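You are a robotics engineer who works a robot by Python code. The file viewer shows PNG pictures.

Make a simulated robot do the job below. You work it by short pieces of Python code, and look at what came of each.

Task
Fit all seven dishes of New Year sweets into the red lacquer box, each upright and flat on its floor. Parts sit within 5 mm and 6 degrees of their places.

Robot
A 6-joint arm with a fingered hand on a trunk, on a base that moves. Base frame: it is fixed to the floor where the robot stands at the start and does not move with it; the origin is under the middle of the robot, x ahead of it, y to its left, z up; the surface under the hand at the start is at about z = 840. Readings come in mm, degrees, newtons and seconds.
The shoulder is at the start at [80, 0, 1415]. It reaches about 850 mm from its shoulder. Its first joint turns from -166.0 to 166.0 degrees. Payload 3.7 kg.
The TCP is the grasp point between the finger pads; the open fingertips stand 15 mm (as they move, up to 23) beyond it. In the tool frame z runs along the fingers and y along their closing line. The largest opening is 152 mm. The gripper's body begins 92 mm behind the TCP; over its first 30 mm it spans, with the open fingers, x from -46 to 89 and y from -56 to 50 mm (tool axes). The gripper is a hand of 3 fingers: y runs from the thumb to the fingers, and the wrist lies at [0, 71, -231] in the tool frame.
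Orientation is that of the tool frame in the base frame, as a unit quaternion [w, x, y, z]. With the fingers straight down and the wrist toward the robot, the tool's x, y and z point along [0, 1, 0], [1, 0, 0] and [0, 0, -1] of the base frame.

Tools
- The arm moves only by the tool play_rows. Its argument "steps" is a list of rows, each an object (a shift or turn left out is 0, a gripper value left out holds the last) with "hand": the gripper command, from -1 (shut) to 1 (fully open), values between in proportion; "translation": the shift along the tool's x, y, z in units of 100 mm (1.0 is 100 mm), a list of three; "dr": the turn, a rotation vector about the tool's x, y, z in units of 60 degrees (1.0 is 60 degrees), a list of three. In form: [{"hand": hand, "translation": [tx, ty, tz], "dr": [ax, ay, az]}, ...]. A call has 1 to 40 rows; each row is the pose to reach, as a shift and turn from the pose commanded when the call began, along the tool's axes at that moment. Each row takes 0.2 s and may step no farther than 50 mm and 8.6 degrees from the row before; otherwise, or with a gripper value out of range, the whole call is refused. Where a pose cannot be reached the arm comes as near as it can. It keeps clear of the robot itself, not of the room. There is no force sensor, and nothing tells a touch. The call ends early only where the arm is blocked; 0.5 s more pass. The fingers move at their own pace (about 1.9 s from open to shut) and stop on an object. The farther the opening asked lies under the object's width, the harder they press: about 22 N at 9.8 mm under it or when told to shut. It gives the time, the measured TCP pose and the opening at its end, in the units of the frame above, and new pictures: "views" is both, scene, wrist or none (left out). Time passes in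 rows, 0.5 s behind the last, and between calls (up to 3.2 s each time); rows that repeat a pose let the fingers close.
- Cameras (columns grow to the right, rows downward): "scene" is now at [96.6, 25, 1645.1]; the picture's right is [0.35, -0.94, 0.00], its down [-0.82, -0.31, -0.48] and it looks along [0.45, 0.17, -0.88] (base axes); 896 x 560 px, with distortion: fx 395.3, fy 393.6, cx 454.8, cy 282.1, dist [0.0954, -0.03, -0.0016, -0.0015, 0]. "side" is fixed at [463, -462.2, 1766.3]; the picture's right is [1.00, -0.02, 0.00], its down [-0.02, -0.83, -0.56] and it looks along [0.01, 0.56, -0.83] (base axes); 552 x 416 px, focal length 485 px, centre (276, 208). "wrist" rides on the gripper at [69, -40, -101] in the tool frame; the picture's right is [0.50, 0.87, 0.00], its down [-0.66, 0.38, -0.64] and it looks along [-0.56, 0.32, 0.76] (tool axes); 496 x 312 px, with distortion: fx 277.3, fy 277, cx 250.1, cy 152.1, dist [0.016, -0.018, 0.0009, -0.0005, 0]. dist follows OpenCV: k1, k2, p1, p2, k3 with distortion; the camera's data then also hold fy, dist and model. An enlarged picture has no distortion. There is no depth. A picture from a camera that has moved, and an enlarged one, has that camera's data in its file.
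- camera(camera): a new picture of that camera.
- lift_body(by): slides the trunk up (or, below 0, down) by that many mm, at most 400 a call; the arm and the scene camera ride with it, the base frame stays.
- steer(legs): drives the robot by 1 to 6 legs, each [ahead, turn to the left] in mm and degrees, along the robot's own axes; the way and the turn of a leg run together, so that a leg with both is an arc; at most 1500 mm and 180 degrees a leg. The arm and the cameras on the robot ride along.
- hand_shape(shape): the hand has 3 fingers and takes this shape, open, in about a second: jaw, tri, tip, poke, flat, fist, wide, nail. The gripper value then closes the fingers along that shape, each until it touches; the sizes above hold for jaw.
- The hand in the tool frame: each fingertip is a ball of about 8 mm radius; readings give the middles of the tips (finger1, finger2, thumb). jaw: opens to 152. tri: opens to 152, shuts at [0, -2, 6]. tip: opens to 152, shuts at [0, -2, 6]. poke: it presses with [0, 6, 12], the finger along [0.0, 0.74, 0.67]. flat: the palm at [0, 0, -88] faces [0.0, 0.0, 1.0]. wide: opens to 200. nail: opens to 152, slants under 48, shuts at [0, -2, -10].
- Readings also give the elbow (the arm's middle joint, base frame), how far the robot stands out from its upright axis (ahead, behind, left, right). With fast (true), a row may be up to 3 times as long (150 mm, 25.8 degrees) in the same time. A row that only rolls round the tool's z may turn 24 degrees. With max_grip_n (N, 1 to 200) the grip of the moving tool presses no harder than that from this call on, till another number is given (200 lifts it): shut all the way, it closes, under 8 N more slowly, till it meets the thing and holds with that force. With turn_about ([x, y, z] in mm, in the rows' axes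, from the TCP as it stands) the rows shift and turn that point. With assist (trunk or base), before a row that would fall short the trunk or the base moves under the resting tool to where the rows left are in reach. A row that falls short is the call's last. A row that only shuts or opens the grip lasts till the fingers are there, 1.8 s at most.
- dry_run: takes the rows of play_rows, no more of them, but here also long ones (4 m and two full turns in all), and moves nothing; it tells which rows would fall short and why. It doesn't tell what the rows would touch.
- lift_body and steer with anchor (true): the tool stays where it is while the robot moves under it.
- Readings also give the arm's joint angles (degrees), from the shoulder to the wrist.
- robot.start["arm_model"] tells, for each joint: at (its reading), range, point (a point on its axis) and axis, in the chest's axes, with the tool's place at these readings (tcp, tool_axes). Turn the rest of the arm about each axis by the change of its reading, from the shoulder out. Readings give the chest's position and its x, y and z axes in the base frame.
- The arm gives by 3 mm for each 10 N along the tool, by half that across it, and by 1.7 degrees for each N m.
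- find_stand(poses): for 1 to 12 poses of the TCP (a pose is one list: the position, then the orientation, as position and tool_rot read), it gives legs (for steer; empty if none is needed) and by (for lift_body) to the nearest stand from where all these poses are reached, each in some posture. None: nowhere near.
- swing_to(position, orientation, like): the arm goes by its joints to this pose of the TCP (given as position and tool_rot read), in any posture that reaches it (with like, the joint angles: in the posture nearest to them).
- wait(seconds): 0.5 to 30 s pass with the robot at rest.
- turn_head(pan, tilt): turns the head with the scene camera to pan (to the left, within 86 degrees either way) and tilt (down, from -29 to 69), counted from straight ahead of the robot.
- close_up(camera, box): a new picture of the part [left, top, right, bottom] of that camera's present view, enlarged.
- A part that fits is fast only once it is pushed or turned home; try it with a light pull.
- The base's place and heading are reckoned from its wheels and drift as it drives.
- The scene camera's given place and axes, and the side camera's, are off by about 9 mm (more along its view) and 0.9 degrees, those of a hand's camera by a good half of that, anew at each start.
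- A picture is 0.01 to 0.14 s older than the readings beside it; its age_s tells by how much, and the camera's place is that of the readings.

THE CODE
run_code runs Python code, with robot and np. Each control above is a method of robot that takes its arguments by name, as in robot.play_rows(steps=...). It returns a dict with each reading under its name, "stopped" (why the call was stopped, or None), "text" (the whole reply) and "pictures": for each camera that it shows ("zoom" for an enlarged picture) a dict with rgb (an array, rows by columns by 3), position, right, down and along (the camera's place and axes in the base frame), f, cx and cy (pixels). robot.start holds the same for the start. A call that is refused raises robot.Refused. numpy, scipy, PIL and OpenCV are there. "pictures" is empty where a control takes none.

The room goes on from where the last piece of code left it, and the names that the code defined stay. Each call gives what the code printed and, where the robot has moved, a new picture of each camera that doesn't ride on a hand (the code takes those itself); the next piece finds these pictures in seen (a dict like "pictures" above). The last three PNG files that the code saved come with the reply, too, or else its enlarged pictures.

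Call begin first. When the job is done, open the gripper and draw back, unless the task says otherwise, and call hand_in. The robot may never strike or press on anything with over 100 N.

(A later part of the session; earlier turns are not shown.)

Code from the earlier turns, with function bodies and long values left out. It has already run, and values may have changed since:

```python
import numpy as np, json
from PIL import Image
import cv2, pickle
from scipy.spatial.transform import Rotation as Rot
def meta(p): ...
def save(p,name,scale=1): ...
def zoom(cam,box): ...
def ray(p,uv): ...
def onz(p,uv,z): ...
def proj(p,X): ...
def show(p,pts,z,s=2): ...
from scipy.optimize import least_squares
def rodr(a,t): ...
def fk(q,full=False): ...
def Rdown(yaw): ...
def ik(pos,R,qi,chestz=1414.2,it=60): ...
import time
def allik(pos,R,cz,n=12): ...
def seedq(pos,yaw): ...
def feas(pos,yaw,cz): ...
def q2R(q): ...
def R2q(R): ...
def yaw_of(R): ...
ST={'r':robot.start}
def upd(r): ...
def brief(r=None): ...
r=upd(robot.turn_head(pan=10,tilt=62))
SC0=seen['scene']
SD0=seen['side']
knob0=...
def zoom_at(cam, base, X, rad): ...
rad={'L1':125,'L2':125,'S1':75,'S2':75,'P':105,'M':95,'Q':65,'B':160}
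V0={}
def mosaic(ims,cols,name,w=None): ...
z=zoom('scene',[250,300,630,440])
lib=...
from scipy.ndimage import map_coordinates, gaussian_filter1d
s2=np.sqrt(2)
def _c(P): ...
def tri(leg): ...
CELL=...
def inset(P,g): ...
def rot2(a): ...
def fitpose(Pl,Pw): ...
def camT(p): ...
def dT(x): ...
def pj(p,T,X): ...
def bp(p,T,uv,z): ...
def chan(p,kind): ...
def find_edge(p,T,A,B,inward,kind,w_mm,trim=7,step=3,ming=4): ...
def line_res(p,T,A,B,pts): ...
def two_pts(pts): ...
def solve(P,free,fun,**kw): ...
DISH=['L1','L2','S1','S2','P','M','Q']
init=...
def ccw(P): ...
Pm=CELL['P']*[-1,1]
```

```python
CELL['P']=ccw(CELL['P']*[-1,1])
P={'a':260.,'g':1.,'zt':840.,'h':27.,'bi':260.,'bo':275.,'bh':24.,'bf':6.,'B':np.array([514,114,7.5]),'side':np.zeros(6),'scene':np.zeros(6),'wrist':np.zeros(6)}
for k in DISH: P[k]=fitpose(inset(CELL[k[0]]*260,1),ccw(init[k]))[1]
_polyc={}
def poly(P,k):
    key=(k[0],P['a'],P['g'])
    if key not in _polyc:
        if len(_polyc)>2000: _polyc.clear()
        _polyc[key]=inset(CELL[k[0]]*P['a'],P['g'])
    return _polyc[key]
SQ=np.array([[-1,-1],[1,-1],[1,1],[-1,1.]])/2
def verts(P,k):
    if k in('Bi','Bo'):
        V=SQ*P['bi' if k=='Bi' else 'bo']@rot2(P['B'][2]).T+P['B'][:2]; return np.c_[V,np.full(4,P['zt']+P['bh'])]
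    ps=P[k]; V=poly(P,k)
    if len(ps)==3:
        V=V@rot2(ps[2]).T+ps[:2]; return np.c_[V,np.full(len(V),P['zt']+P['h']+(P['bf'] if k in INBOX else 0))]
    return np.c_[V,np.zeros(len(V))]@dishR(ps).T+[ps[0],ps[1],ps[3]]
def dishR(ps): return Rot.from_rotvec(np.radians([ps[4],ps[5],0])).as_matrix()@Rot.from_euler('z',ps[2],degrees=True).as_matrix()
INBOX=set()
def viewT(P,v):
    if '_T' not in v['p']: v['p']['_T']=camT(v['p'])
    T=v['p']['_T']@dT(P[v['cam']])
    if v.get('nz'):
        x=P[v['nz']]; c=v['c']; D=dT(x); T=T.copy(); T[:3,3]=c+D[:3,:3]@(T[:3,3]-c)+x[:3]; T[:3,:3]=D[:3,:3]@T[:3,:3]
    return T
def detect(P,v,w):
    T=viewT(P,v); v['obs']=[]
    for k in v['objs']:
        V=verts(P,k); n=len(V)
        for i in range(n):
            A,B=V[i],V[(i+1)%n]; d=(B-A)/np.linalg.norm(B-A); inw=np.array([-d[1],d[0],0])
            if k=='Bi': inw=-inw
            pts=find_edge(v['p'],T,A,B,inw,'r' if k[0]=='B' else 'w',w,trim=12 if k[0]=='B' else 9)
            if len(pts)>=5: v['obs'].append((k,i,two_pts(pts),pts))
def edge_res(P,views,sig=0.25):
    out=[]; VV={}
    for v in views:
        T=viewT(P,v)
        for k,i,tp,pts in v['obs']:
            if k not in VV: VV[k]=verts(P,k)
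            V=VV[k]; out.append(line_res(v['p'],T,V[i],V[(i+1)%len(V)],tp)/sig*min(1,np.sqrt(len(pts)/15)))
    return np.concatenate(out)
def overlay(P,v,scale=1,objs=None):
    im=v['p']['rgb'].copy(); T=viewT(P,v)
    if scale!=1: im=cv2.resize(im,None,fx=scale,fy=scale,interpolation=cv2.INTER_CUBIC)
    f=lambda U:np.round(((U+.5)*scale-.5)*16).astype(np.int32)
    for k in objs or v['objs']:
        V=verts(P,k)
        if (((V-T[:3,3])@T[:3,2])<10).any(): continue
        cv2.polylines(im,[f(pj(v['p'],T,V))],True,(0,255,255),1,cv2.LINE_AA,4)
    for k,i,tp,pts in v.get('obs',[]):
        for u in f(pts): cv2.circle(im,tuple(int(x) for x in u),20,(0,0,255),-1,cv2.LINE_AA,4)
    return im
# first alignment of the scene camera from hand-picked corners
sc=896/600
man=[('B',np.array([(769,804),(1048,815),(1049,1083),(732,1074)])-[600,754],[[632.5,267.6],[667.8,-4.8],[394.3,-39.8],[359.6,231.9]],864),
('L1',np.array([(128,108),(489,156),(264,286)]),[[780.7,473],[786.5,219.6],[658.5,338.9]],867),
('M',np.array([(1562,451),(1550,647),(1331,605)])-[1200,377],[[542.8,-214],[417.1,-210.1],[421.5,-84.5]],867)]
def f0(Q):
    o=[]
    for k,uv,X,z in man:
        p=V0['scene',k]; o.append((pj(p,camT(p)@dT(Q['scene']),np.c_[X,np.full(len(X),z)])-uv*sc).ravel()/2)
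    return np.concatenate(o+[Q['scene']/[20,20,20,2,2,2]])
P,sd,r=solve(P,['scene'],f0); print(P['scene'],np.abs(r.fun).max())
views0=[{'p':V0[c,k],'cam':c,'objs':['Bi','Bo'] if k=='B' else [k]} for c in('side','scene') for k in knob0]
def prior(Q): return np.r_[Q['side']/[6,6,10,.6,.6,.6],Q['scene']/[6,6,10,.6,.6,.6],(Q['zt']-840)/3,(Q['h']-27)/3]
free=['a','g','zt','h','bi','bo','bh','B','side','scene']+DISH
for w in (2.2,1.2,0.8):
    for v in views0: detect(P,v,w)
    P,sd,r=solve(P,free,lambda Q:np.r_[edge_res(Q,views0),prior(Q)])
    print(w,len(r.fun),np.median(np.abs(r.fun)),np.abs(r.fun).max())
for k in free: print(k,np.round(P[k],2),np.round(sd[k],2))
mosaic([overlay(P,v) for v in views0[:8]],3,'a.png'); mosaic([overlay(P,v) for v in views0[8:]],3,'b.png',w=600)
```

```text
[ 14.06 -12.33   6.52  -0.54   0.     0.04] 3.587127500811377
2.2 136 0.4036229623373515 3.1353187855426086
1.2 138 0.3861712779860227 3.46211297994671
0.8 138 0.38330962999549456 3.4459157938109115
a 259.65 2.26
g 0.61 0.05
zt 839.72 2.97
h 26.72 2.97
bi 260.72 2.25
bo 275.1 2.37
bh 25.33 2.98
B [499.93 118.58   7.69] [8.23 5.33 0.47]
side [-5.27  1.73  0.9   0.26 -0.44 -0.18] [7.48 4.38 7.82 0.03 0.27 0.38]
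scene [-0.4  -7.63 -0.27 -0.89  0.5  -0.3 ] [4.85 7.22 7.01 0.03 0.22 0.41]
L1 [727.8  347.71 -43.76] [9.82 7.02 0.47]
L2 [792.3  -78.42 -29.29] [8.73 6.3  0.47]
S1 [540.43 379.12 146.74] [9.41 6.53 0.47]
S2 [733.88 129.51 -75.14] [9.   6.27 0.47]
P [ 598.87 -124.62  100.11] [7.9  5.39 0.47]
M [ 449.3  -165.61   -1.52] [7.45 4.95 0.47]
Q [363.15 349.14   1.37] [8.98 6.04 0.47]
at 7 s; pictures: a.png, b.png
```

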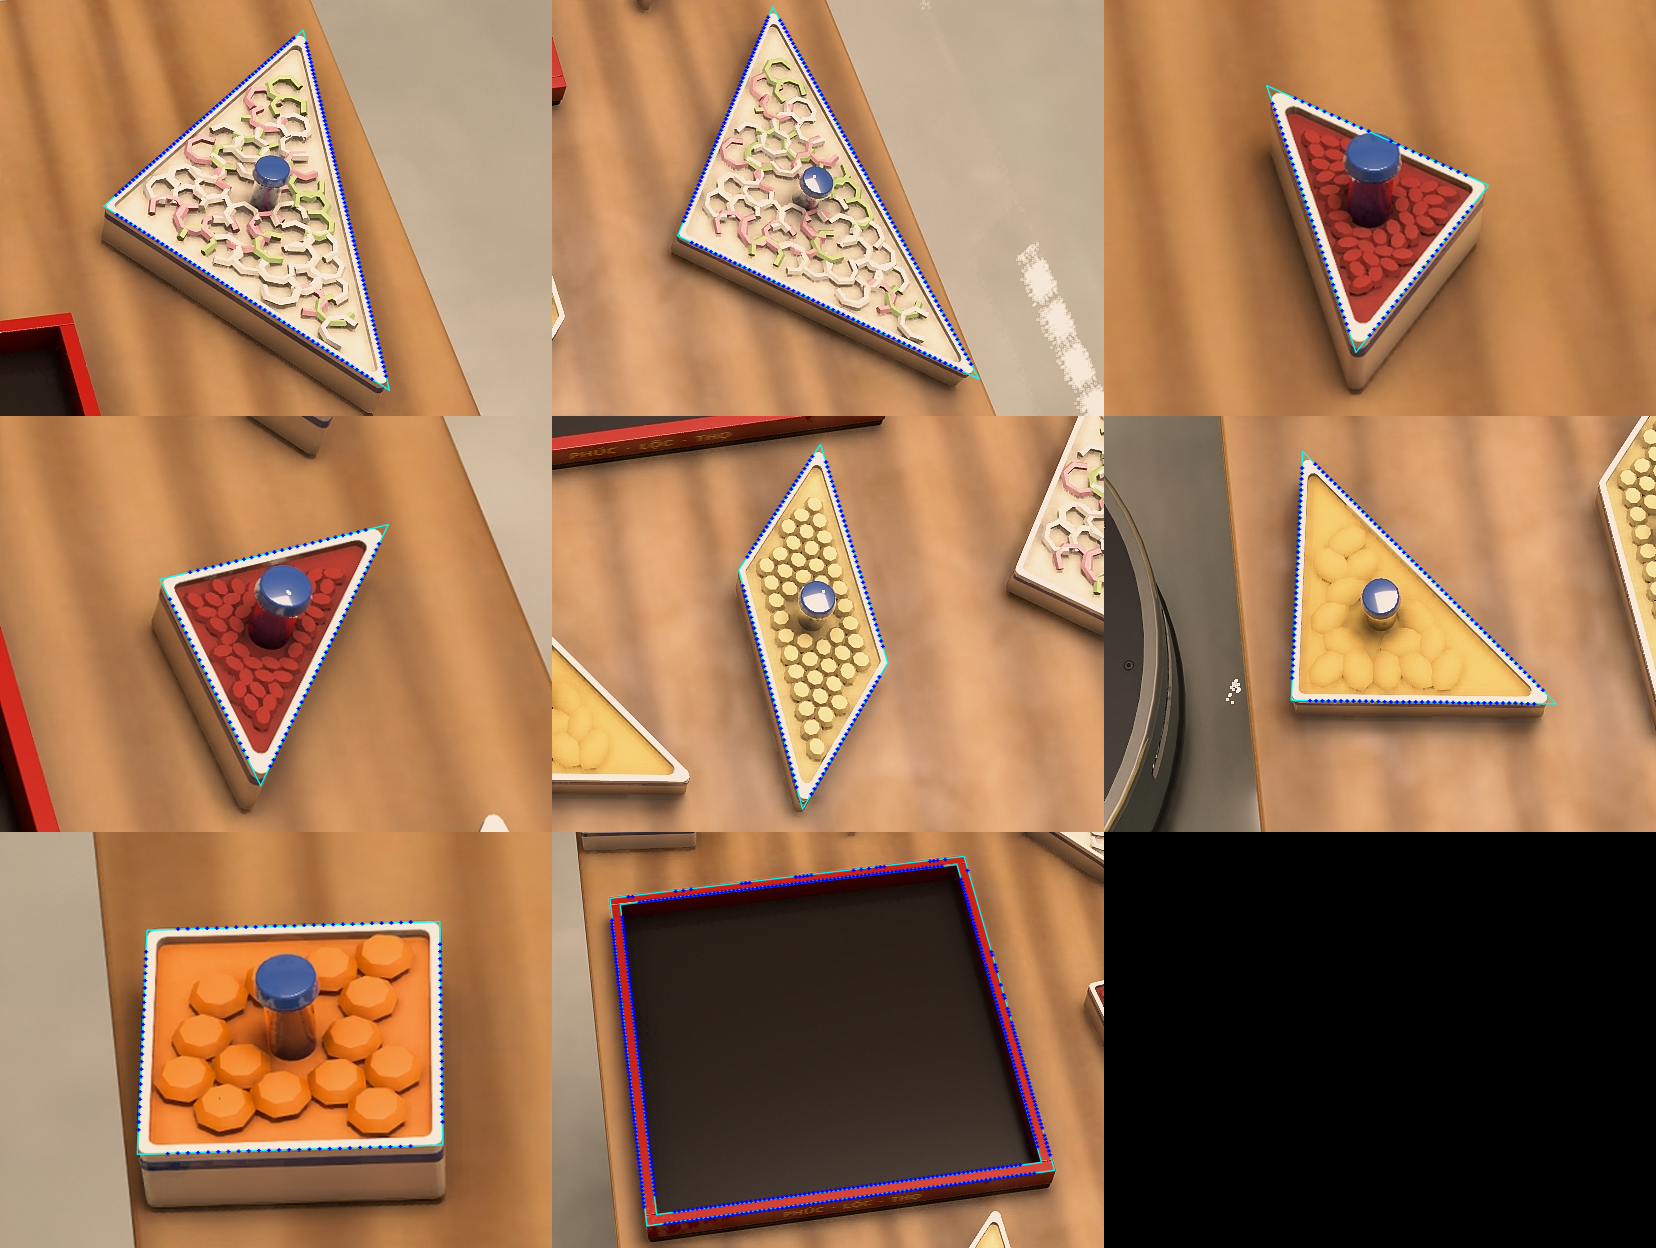

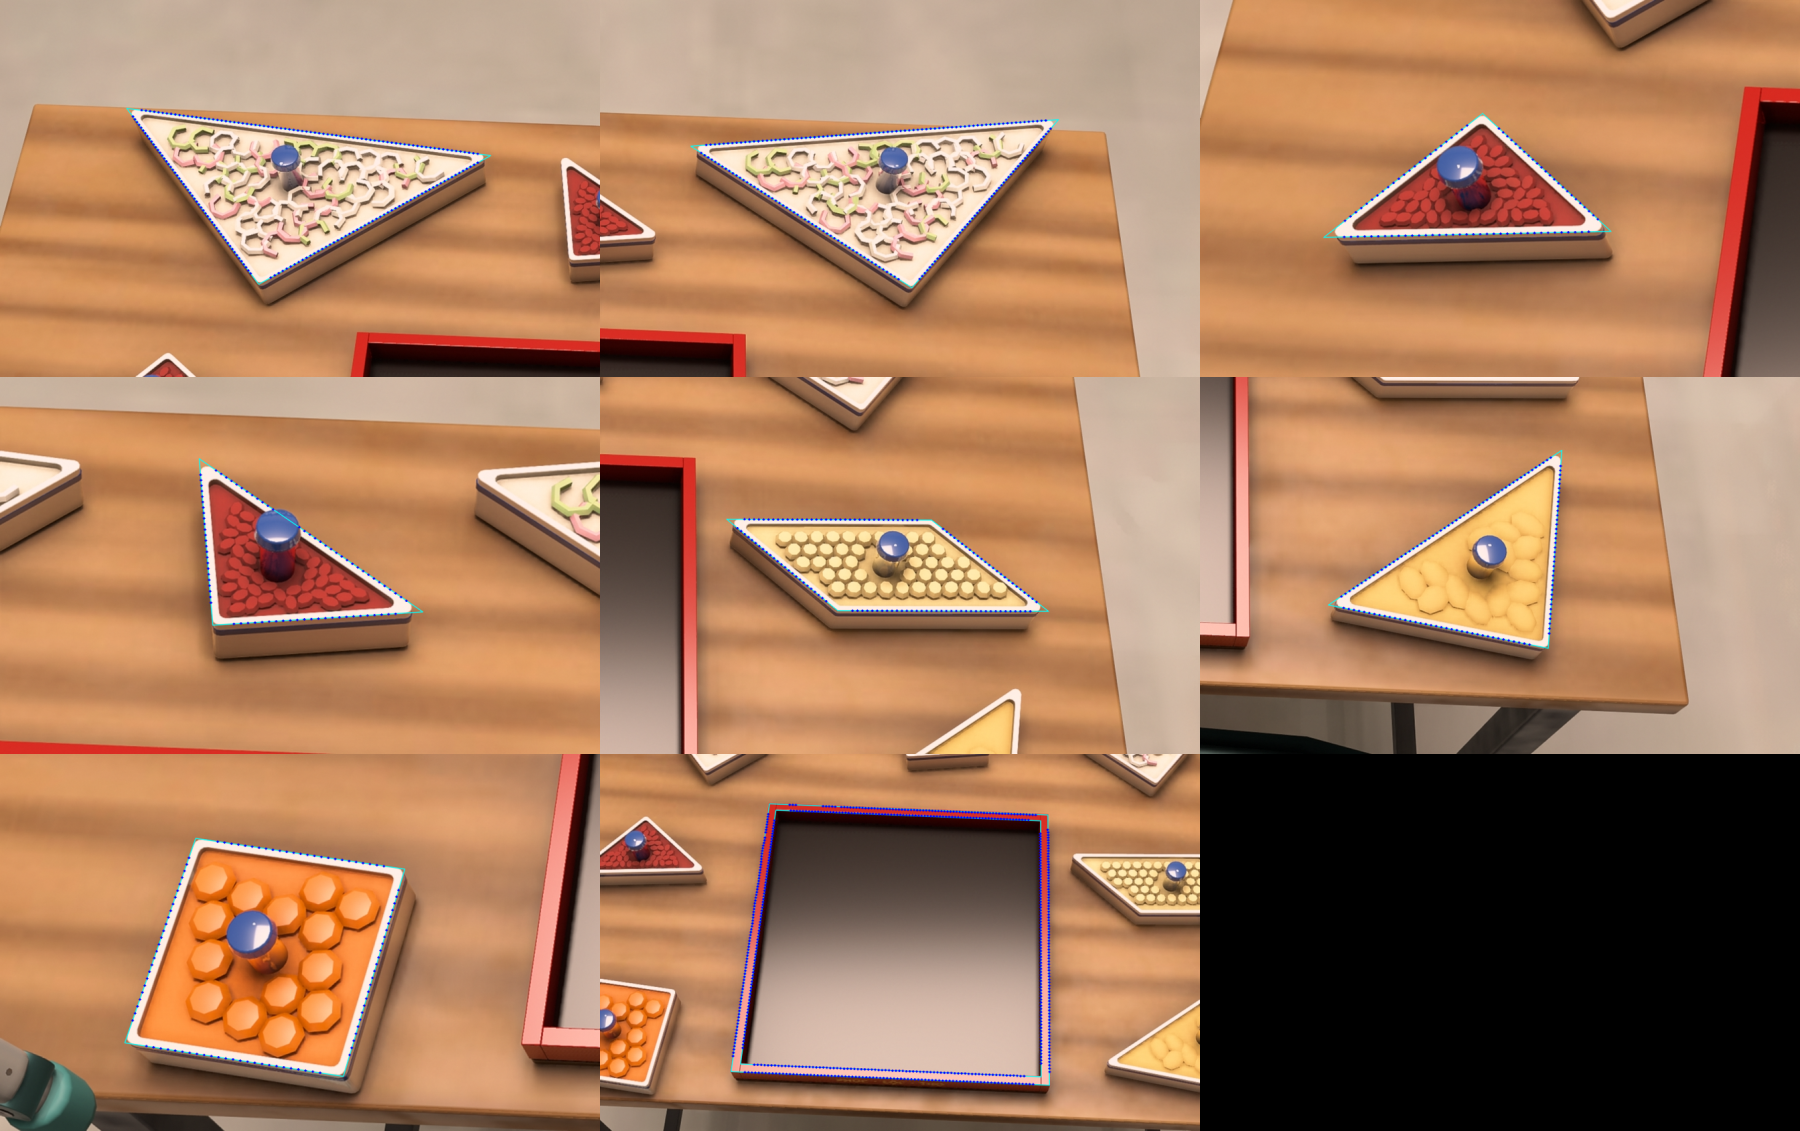

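```python
CMD={'p':np.array([250,400,1080.]),'R':Rdown(207),'hand':1.0}
def rows_to(pos,R,step=40,astep=7,hand=None,ease=True,hold=0):
    p0,R0=CMD['p'],CMD['R']; d=R0.T@(np.array(pos,float)-p0); rv=Rot.from_matrix(R0.T@R).as_rotvec(); a=np.degrees(np.linalg.norm(rv))
    n=max(1,int(np.ceil(max(np.linalg.norm(d)/step,a/astep))))
    s=np.arange(1,n+1)/n
    if ease and n>=3:
        w=np.r_[.33,.67,np.ones(n-1),.67,.33]; s=np.cumsum(w)/w.sum()
    rows=[{'translation':(d*t/100).tolist(),'dr':(np.degrees(rv)*t/60).tolist()} for t in s]
    rows+= [dict(rows[-1]) for _ in range(hold)]
    if hand is not None:
        for r in rows: r['hand']=float(hand)
    return rows
def goto(pos,yaw=None,R=None,step=40,astep=7,hand=None,hold=0,check=True,quiet=False,**kw):
    if R is None: R=CMD['R'] if yaw is None else Rdown(yaw)
    rows=rows_to(pos,R,step,astep,hand,True,hold)
    assert len(rows)<=40,len(rows)
    if check:
        d=robot.dry_run(steps=rows); ST['dry']=d
        if not dry_ok(d): raise RuntimeError('dry run: '+d['text'])
    r=upd(robot.play_rows(steps=rows,**kw))
    CMD['p']=np.array(pos,float); CMD['R']=R
    if hand is not None: CMD['hand']=hand
    e=np.array(r['position'])-CMD['p']; ea=np.degrees(Rot.from_matrix(q2R(r['tool_rot'])@R.T).as_rotvec())
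    if not quiet: print('t',r['time_s'],'at',np.round(pos,1).tolist(),'yaw %.1f'%yaw_of(R),'err',e.round(1).tolist(),ea.round(2).tolist(),'w',r['gripper_width'],'cz',r['chest position'][2],'q',np.round(r['joint angles']).astype(int).tolist())
    if r['stopped']: raise RuntimeError('stopped: '+r['text'])
    return r
d=robot.dry_run(steps=rows_to([480,150,1000],Rdown(230))); print(d)
d=robot.dry_run(steps=rows_to([780,150,1000],Rdown(230))); print(d)
```

```text
{'stopped': None, 'text': 'would fall short: row 6, 7, 8, 9, 10, 11, 12 (row 6: joint 6 at its end (1 is at the shoulder); short by 9.0 mm and 1.0 degrees; another posture of the arm reaches the last pose; with assist the robot looks for a place from which the rows are in reach)\nfingertips at the last pose, as now bent (base frame): [[509.0, 71.0, 994.0], [397.0, 165.0, 994.0], [534.0, 214.0, 994.0]]', 'would fall short': 'row 6, 7, 8, 9, 10, 11, 12 (row 6: joint 6 at its end (1 is at the shoulder); short by 9.0 mm and 1.0 degrees; another posture of the arm reaches the last pose; with assist the robot looks for a place from which the rows are in reach)', 'fingertips at the last pose, as now bent (base frame)': [[509.0, 71.0, 994.0], [397.0, 165.0, 994.0], [534.0, 214.0, 994.0]], 'pictures': {}}
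{'stopped': None, 'text': 'would fall short: row 7, 8, 9, 10, 11, 12, 13, 14, 15, 16, 17, 18 (row 7: joint 6 at its end (1 is at the shoulder); short by 20.0 mm and 1.0 degrees; no clear posture reaches the last pose from here; it does with the base 200.0 mm ahead and 0.0 to the left; with assist the robot looks for a place from which the rows are in reach)\nfingertips at the last pose, as now bent (base frame): [[809.0, 71.0, 994.0], [697.0, 165.0, 994.0], [834.0, 214.0, 994.0]]', 'would fall short': 'row 7, 8, 9, 10, 11, 12, 13, 14, 15, 16, 17, 18 (row 7: joint 6 at its end (1 is at the shoulder); short by 20.0 mm and 1.0 degrees; no clear posture reaches the last pose from here; it does with the base 200.0 mm ahead and 0.0 to the left; with assist the robot looks for a place from which the rows are in reach)', 'fingertips at the last pose, as now bent (base frame)': [[809.0, 71.0, 994.0], [697.0, 165.0, 994.0], [834.0, 214.0, 994.0]], 'pictures': {}}
at 7 s; pictures: scene, side
```

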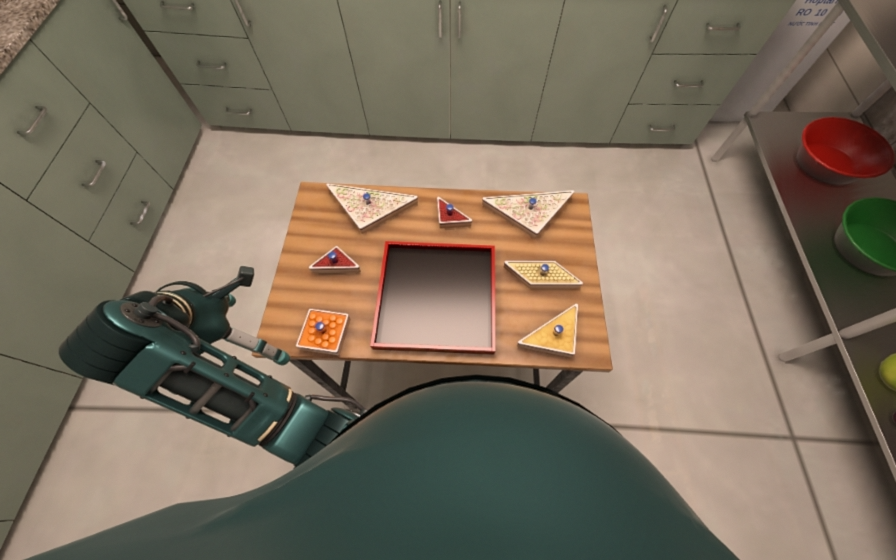

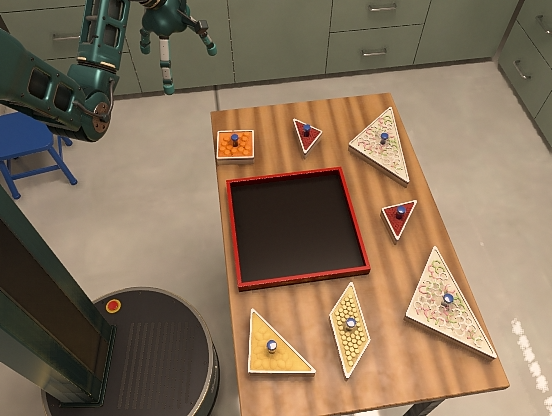

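```python
def dry_ok(d):
    w=d.get('would fall short'); return (not w) or str(w).lower().startswith(('no','none'))
print(robot.dry_run(steps=rows_to([450,150,1000],Rdown(150)))['text'])
STD={'La':[(0,0),(.5,.5),(0,1)],'Lb':[(0,1),(.5,.5),(1,1)],'M':[(1,0),(1,.5),(.5,0)],'Sa':[(1,1),(.75,.75),(1,.5)],
'Q':[(.5,.5),(.75,.25),(1,.5),(.75,.75)],'Sb':[(.5,.5),(.25,.25),(.75,.25)],'P':[(0,0),(.5,0),(.75,.25),(.25,.25)]}
def slots(rot):
    o={}
    for s,V in STD.items():
        V=ccw((np.array(V)-.5)*[-1,1])@rot2(rot).T; e,ps=fitpose(CELL[s[0]],V); assert e<1e-6; o[s]=ps
    return o
wrap=lambda a,m=360:(a+m/2)%m-m/2
SYM={'L':360,'M':360,'S':360,'Q':90,'P':180}
for rot in (0,90,180,270):
    print('layout',rot)
    for s,ps in slots(rot).items():
        xy=rot2(P['B'][2])@ps[:2]*260+P['B'][:2]; a=ps[2]+P['B'][2]
        print('  ',s,xy.round(),{k:round(wrap(a-P[k][2],SYM[k[0]])) for k in DISH if k[0]==s[0]})
for cz in (1479,1414,1350,1290):
  for z in (885,935):
    print('cz',cz,'z',z)
    for r in range(150,701,50):
        s=''.join('#' if feas([80+r,0,z],y,cz)[1] else '.' for y in range(45,180,10))
        print('  ',r,s,end='')
    print()
```

```text
every row is in reach
fingertips at the last pose, as now bent (base frame): [[377.0, 108.0, 994.0], [450.0, 234.0, 994.0], [523.0, 108.0, 994.0]]
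layout 0
   La [586. 130.] {'L1': 6, 'L2': -8}
   Lb [488. 204.] {'L1': 96, 'L2': 82}
   M [426.  21.] {'M': 9}
   Sa [384. 169.] {'S1': -4, 'S2': -142}
   Q [436. 110.] {'Q': -39}
   Sb [506.  76.] {'S1': 86, 'S2': -52}
   P [545.  26.] {'P': 88}
layout 90
   La [488. 204.] {'L1': 96, 'L2': 82}
   Lb [414. 107.] {'L1': -174, 'L2': 172}
   M [597.  44.] {'M': 99}
   Sa [450.   3.] {'S1': 86, 'S2': -52}
   Q [509.  54.] {'Q': -39}
   Sb [543. 124.] {'S1': 176, 'S2': 38}
   P [592. 164.] {'P': -2}
layout 180
   La [414. 107.] {'L1': -174, 'L2': 172}
   Lb [512.  33.] {'L1': -84, 'L2': -98}
   M [574. 216.] {'M': -171}
   Sa [616.  69.] {'S1': 176, 'S2': 38}
   Q [564. 127.] {'Q': -39}
   Sb [494. 162.] {'S1': -94, 'S2': 128}
   P [455. 211.] {'P': 88}
layout 270
   La [512.  33.] {'L1': -84, 'L2': -98}
   Lb [586. 130.] {'L1': 6, 'L2': -8}
   M [402. 193.] {'M': -81}
   Sa [550. 235.] {'S1': -94, 'S2': 128}
   Q [491. 183.] {'Q': -39}
   Sb [457. 113.] {'S1': -4, 'S2': -142}
   P [408.  73.] {'P': -2}
cz 1479 z 885
   150 ...###########   200 ...###########   250 ...###########   300 ..############   350 .############.   400 #############.   450 ..###########.   500 ......########   550 ............##   600 ..............   650 ..............   700 ..............
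cz 1479 z 935
   150 .....#########   200 .....#########   250 ....#########.   300 ....#########.   350 ...##########.   400 ..###########.   450 #############.   500 ....#########.   550 ........#####.   600 ..............   650 ..............   700 ..............
cz 1414 z 885
   150 .....#########   200 .....#########   250 .....########.   300 ....#########.   350 ....#########.   400 ...##########.   450 .############.   500 ...##########.   550 .......######.   600 ..............   650 ..............   700 ..............
cz 1414 z 935
   150 .......#######   200 ......#######.   250 ......#######.   300 ......#######.   350 .....########.   400 ....#########.   450 ...##########.   500 #############.   550 .....########.   600 .........####.   650 ..............   700 ..............
cz 1350 z 885
   150 .......#####..   200 .......######.   250 ......#######.   300 ......#######.   350 ......#######.   400 .....########.   450 ....#########.   500 #############.   550 .....########.   600 .........####.   650 ..............   700 ..............
cz 1350 z 935
   150 ..............   200 ........#.....   250 ........#####.   300 ........#####.   350 .......######.   400 ......#######.   450 .....########.   500 ....#########.   550 ...##########.   600 .......######.   650 ..............   700 ..............
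cz 1290 z 885
   150 ..............   200 ..............   250 ........#####.   300 ........#####.   350 .......######.   400 ......#######.   450 .....########.   500 ....#########.   550 ...##########.   600 .......######.   650 ..............   700 ..............
cz 1290 z 935
   150 ..............   200 ..............   250 ..............   300 ...........##.   350 .........####.   400 ........#####.   450 .......######.   500 .....########.   550 .#.##########.   600 ......#######.   650 ..........###.   700 ..............
at 7 s; pictures: scene, side
```

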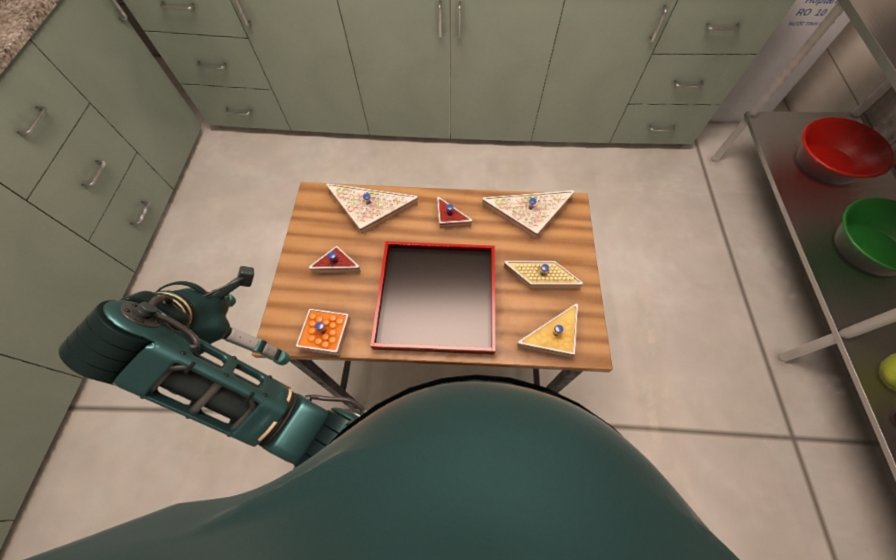

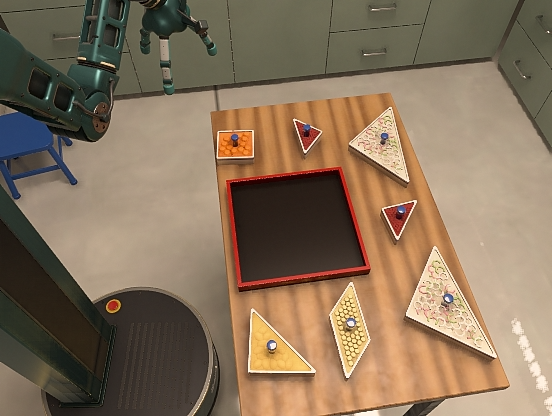

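```python
def dry_ok(d): return d['text'].startswith('every row is in reach')
goto([450,150,1000],150)
r=upd(robot.hand_shape(shape='tri')); print(r['fingertips'],r['gripper_width'])
for h in (0,-0.4,-0.7,-1):
    r=upd(robot.play_rows(steps=[{'hand':h}])); print(h,r['fingertips'],r['gripper_width'],r['position'],r['tool_rot'],r['time_s'])
CMD['hand']=-1
t=time.time(); z=zoom('wrist',[0,0,496,312]); print(time.time()-t, meta(z)); save(z,'a.png',2)
r=upd(robot.play_rows(steps=[{'hand':-0.4}]));CMD['hand']=-.4
z=zoom('wrist',[0,0,496,312]); save(z,'b.png',2)
```

```text
t 9.5 at [450, 150, 1000] yaw 150.0 err [-0.2, 2.8, 0.7] [-0.16, 0.04, 0.0] w 151.7 cz 1476.9 q [-31, 13, 0, 102, -34, -93, -127]
[[72.4, 41.6, 6.2], [-73.6, 42.6, 5.4], [0.1, -83.1, 6.4]] 151.7
0 [[39.4, 22.7, 5.3], [-39.0, 23.0, 5.6], [0.1, -46.6, 7.4]] 74.0 [449.7, 153.0, 1000.7] [-0.001, -0.5, 0.866, -0.001] 12.5
-0.4 [[26.1, 14.9, 5.9], [-25.7, 14.4, 5.6], [-1.0, -30.5, 6.3]] 44.9 [449.6, 153.0, 1000.7] [-0.001, -0.5, 0.866, -0.001] 13.8
-0.7 [[14.9, 9.8, 6.6], [-15.0, 8.7, 5.9], [-0.3, -18.1, 6.2]] 21.1 [449.7, 153.0, 1000.7] [-0.001, -0.5, 0.866, -0.001] 15.3
-1 [[5.9, 2.9, 6.3], [-6.0, 3.4, 6.2], [0.3, -6.0, 6.4]] 0.0 [449.6, 153.0, 1000.7] [-0.001, -0.5, 0.866, -0.001] 16.8
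1.2341783046722412 {'position': array([ 448.4,   72.1, 1100.8]), 'right': array([-1., -0.,  0.]), 'down': array([0.  , 0.77, 0.64]), 'along': array([-0.  ,  0.64, -0.77]), 'f': 275.1, 'cx': 249.7, 'cy': 152.2, 'age_s': 0.089}
at 18 s; pictures: scene, side, a.png, b.png
```

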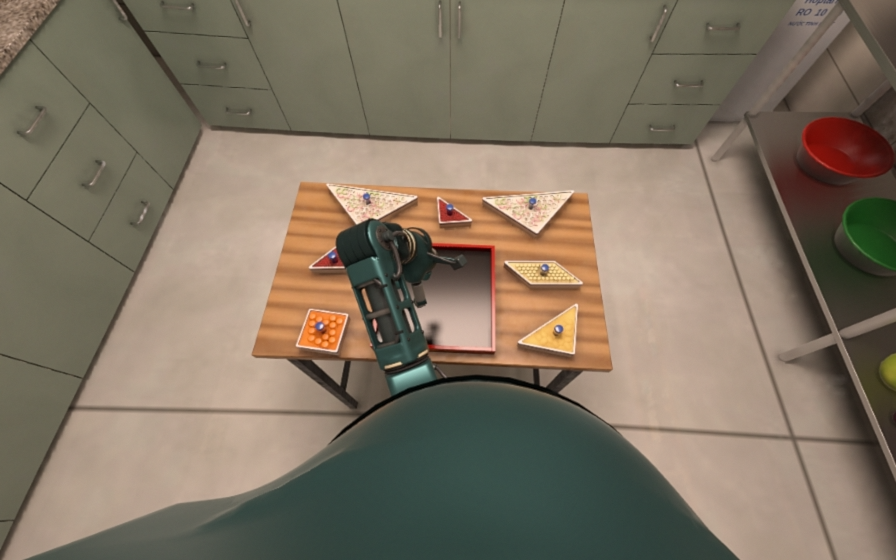

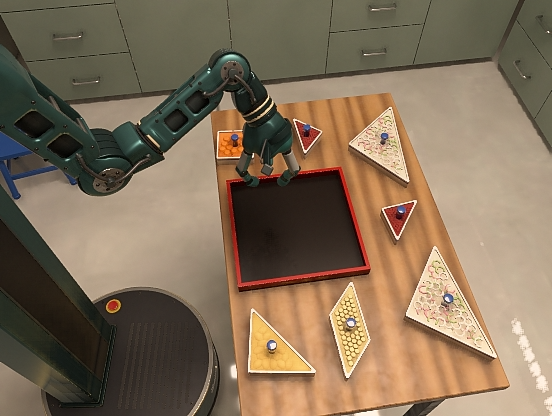

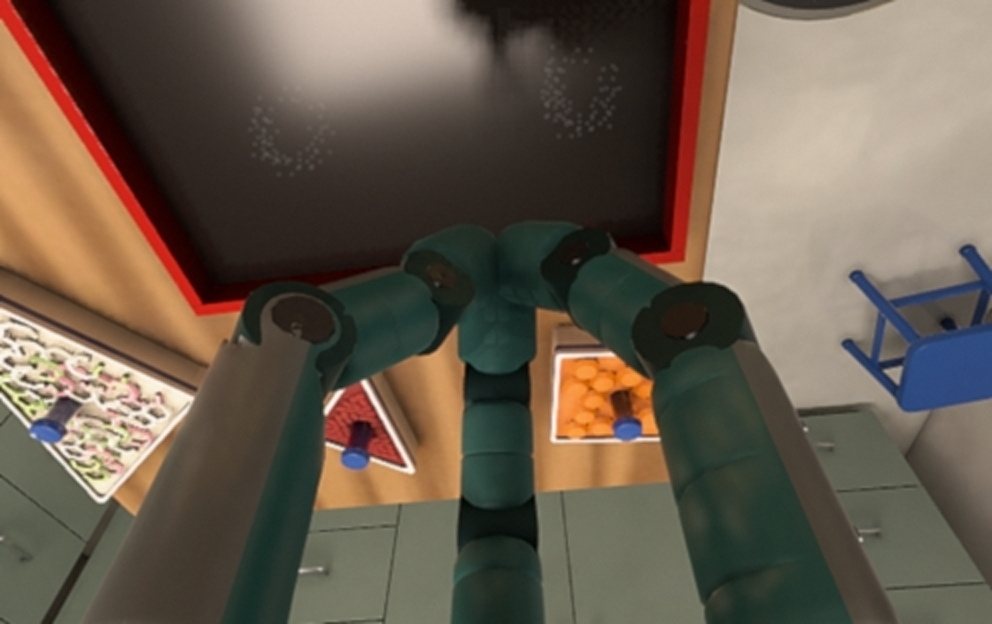

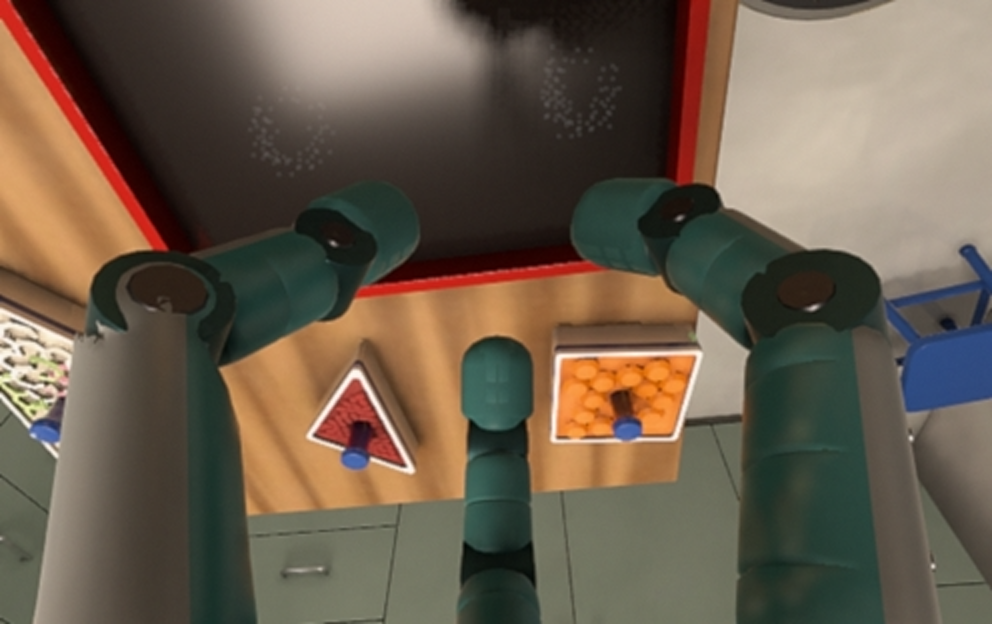

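```python
def Tof(r):
    T=np.eye(4); T[:3,:3]=q2R(r['tool_rot']); T[:3,3]=r['position']; return T
def Tcmd():
    T=np.eye(4); T[:3,:3]=CMD['R']; T[:3,3]=CMD['p']; return T
TILES=[[0,0,248,156],[248,0,496,156],[0,156,248,312],[248,156,496,312]]
CAL=[]
def grab(tiles=TILES):
    ps=[]
    for b in tiles:
        r=robot.close_up(camera='wrist',box=b); ps.append(r['pictures']['zoom'])
    return {'ps':ps,'r':ST['r'],'cmd':Tcmd()}
r=upd(robot.play_rows(steps=[{'hand':1}]));CMD['hand']=1
CAL.append(grab())
for pos,yaw in [((480,60,970),100),((500,200,970),185),((400,280,960),170),((420,0,960),140),((560,100,980),150),((470,-100,960),110)]:
    goto(pos,yaw); CAL.append(grab())
def tile4(ps): 
    a=[p['rgb'] if isinstance(p,dict) else p for p in ps]; return np.vstack([np.hstack(a[:2]),np.hstack(a[2:])])
mosaic([tile4(c['ps']) for c in CAL],3,'a.png',w=600)
```

```text
t 22.0 at [480, 60, 970] yaw 100.0 err [-0.5, 1.2, -0.8] [-0.1, -0.12, -0.13] w 151.8 cz 1476.9 q [-19, 20, 0, 86, -42, -107, -93]
t 25.7 at [500, 200, 970] yaw -175.0 err [-0.2, 1.6, 1.0] [-0.15, -0.17, 0.11] w 151.8 cz 1476.9 q [-29, 18, 0, 88, -16, -69, -155]
t 27.5 at [400, 280, 960] yaw 170.0 err [0.6, -0.2, -0.2] [0.0, 0.0, 0.02] w 151.8 cz 1476.9 q [-49, 15, 0, 90, -34, -83, -123]
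t 30.1 at [420, 0, 960] yaw 140.0 err [0.3, -0.6, 0.6] [0.26, -0.01, -0.1] w 151.8 cz 1476.9 q [-9, 0, 0, 110, -29, -82, -134]
t 32.2 at [560, 100, 980] yaw 150.0 err [0.4, -0.7, 2.0] [0.34, 0.33, 0.16] w 151.8 cz 1476.9 q [-18, 26, 0, 78, -29, -77, -133]
t 34.5 at [470, -100, 960] yaw 110.0 err [-1.2, -0.5, 0.6] [0.15, -0.21, 0.04] w 151.8 cz 1476.9 q [5, 12, 0, 94, -36, -87, -120]
at 34 s; pictures: scene, side, a.png
```

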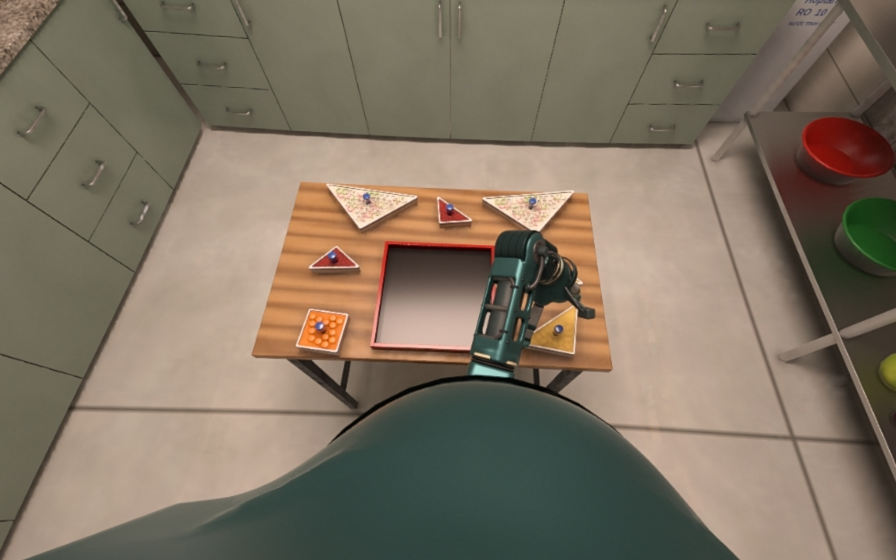

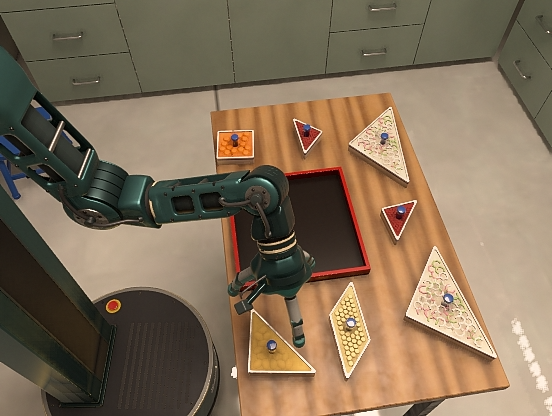

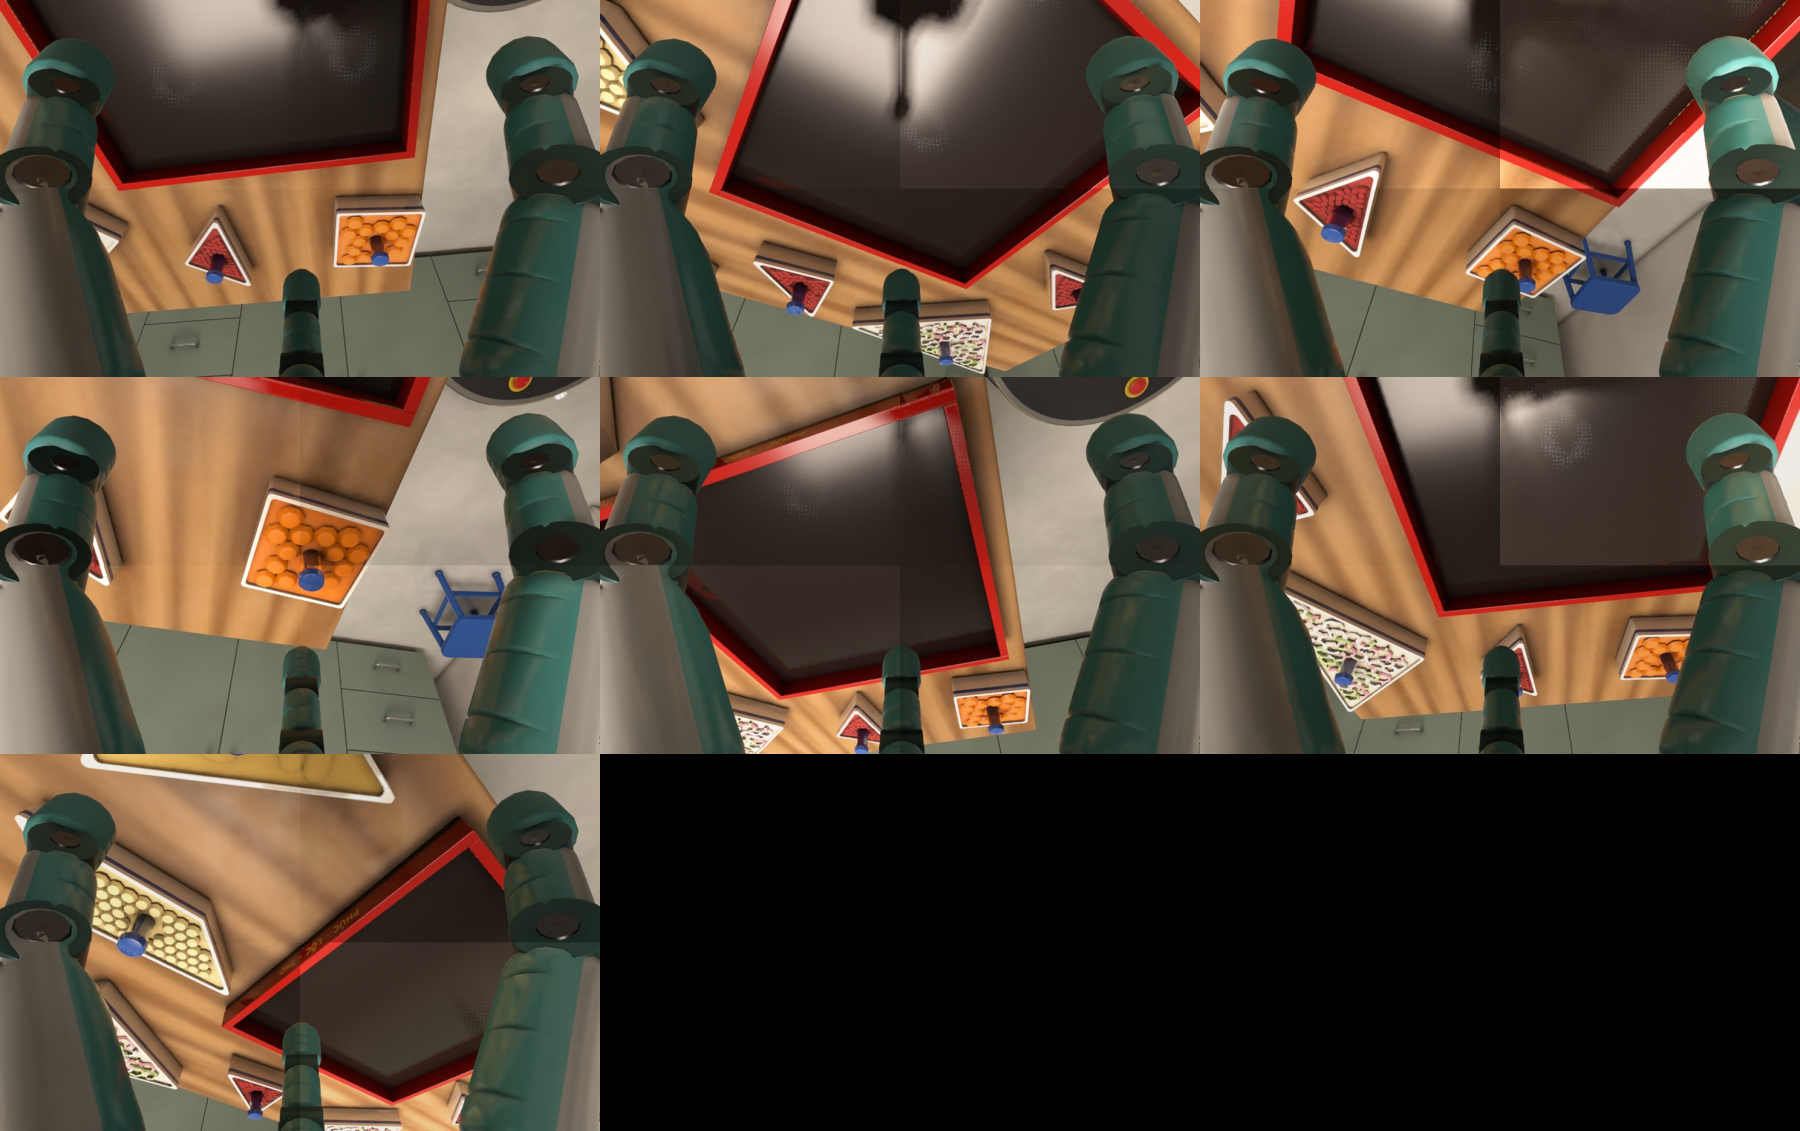

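```python
goto([260,-130,920+40],70)
CAL.append(grab()); save(tile4(CAL[-1]['ps']),'b.png')
goto([460,60,1040],110)
def swing(pos,yaw):
    q,ok=ik(np.array(pos)-BASE(),Rdown(yaw-HEAD()),seedq(np.array(pos)-BASE(),yaw),ST['r']['chest position'][2])
    assert ok,q
    r=upd(robot.swing_to(position=[float(x) for x in pos],orientation=R2q(Rdown(yaw)),like=q.tolist())); CMD['p']=np.array(pos,float); CMD['R']=Rdown(yaw); brief()
BASE=lambda:np.array([*ST['r']['chest position'][:2],0]); HEAD=lambda:0
swing([480,120,1040],-110)
CAL.append(grab())
for pos,yaw in [((520,170,970),-70),((560,20,970),-120),((480,-60,960),-160),((450,-60,960),-90)]:
    goto(pos,yaw); CAL.append(grab())
mosaic([tile4(c['ps']) for c in CAL[8:]],3,'a.png',w=600)
```

```text
t 36.7 at [260, -130, 960] yaw 70.0 err [-0.5, 0.3, -0.6] [-0.04, -0.23, 0.19] w 151.8 cz 1476.9 q [17, -13, 0, 123, -42, -106, -101]
Traceback (most recent call last):
  File "code14", line 4, in <module>
    goto([460,60,1040],110)
    ~~~~^^^^^^^^^^^^^^^^^^^
  File "code10", line 21, in goto
    if not dry_ok(d): raise RuntimeError('dry run: '+d['text'])
                      ^^^^^^^^^^^^^^^^^^^^^^^^^^^^^^^^^^^^^^^^^
RuntimeError: dry run: would fall short: row 6, 7, 8 (row 6: joint 5 at its end (1 is at the shoulder); short by 22.0 mm and 3.0 degrees; another posture of the arm reaches the last pose; with assist the robot looks for a place from which the rows are in reach)
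fingertips at the last pose, as now bent (base frame): [[377.0, 74.0, 1034.0], [514.0, 124.0, 1034.0], [489.0, -19.0, 1033.0]]
at 37 s; pictures: scene, side, b.png
```

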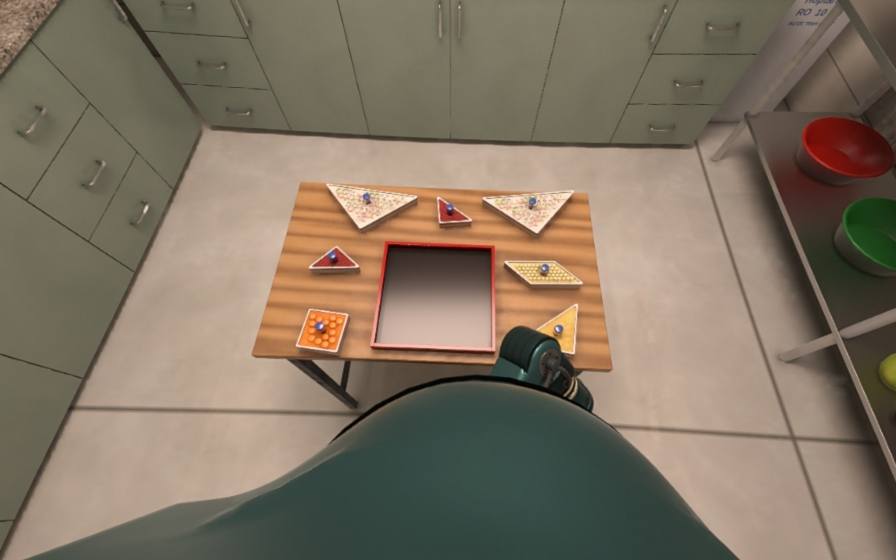

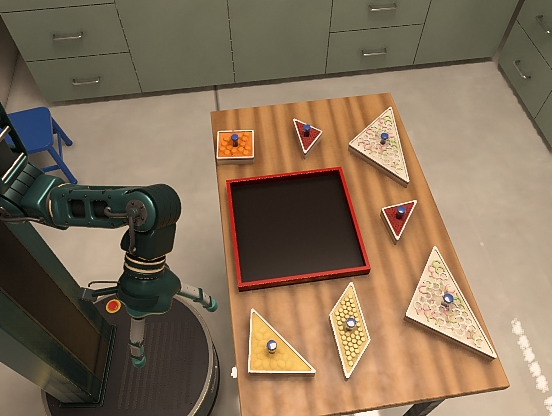

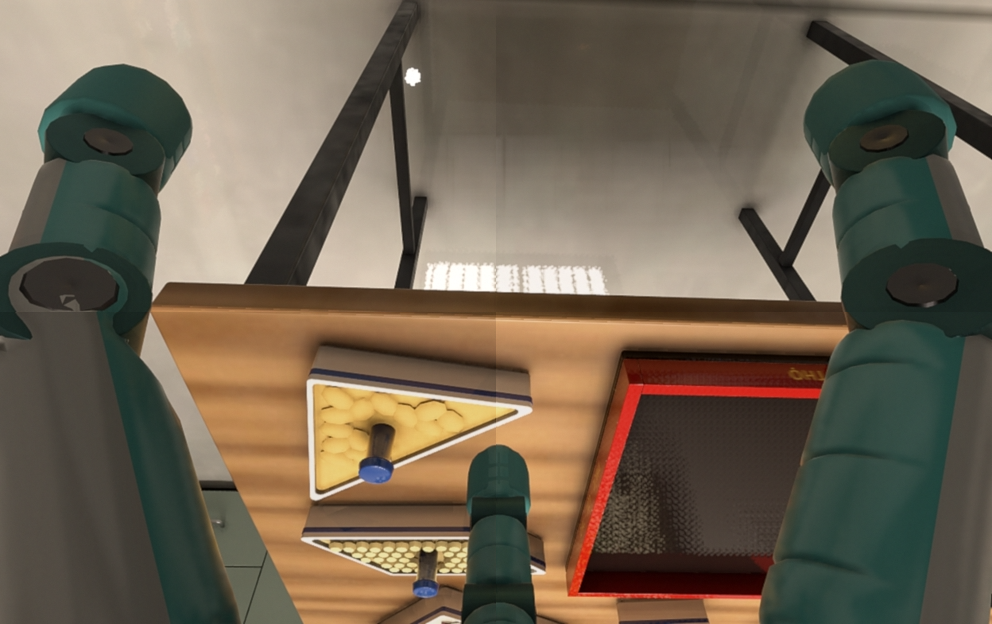

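```python
ps=CAL[-1]['ps']
print('leg feet',onz(ps[0],(408,2),0),onz(ps[1],(815-496,30),0),onz(ps[0],(420,198),0),onz(ps[1],(745-496,212),0))
goto([460,60,1040],150)
def swing(pos,yaw):
    q,ok=ik(np.array(pos)-BASE(),Rdown(yaw-HEAD()),seedq(np.array(pos)-BASE(),yaw),ST['r']['chest position'][2])
    assert ok,q
    r=upd(robot.swing_to(position=[float(x) for x in pos],orientation=R2q(Rdown(yaw)),like=q.tolist())); CMD['p']=np.array(pos,float); CMD['R']=Rdown(yaw); brief()
BASE=lambda:np.array([*ST['r']['chest position'][:2],0]); HEAD=lambda:0
swing([480,120,1040],-110)
CAL.append(grab())
for pos,yaw in [((520,170,970),-70),((560,20,970),-120),((480,-60,960),-160),((450,-60,960),-100)]:
    goto(pos,yaw); CAL.append(grab())
mosaic([tile4(c['ps']) for c in CAL[8:]],3,'a.png',w=600)
```

```text
leg feet [ 420.53 -266.48   -0.  ] [336.08 444.47   0.  ] [ 797.73 -213.21    0.  ] [703.78 492.42   0.  ]
t 40.2 at [460, 60, 1040] yaw 150.0 err [0.0, 1.3, -1.2] [-0.1, -0.06, 0.0] w 151.8 cz 1476.9 q [-17, 11, 0, 114, -28, -95, -143]
t 45.9 pos [480.6, 120.4, 1040.0] yaw -110.15 z-axis [-0.0036, 0.0027, -1.0] w 151.8 q [-8.0, 18.2, 0.0, 103.6, 35.1, -98.4, 131.0] chest [-0.2, 0.2, 1476.9] stopped None
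t 48.1 at [520, 170, 970] yaw -70.0 err [1.3, 1.4, 0.2] [0.11, 0.02, 0.04] w 151.8 cz 1476.9 q [-13, 32, 0, 64, 40, -100, 88]
t 50.6 at [560, 20, 970] yaw -120.0 err [0.4, -1.1, 0.4] [0.2, 0.3, -0.02] w 151.8 cz 1475.7 q [5, 27, 0, 74, 36, -83, 116]
t 52.9 at [480, -60, 960] yaw -160.0 err [-0.5, 1.7, -0.8] [0.03, -0.16, 0.2] w 151.8 cz 1475.7 q [14, 8, 0, 100, 22, -74, 146]
t 55.5 at [450, -60, 960] yaw -100.0 err [-0.6, -0.6, 0.1] [-0.15, -0.45, -0.1] w 151.8 cz 1475.7 q [20, 14, 0, 92, 42, -108, 93]
at 56 s; pictures: scene, side, a.png
```

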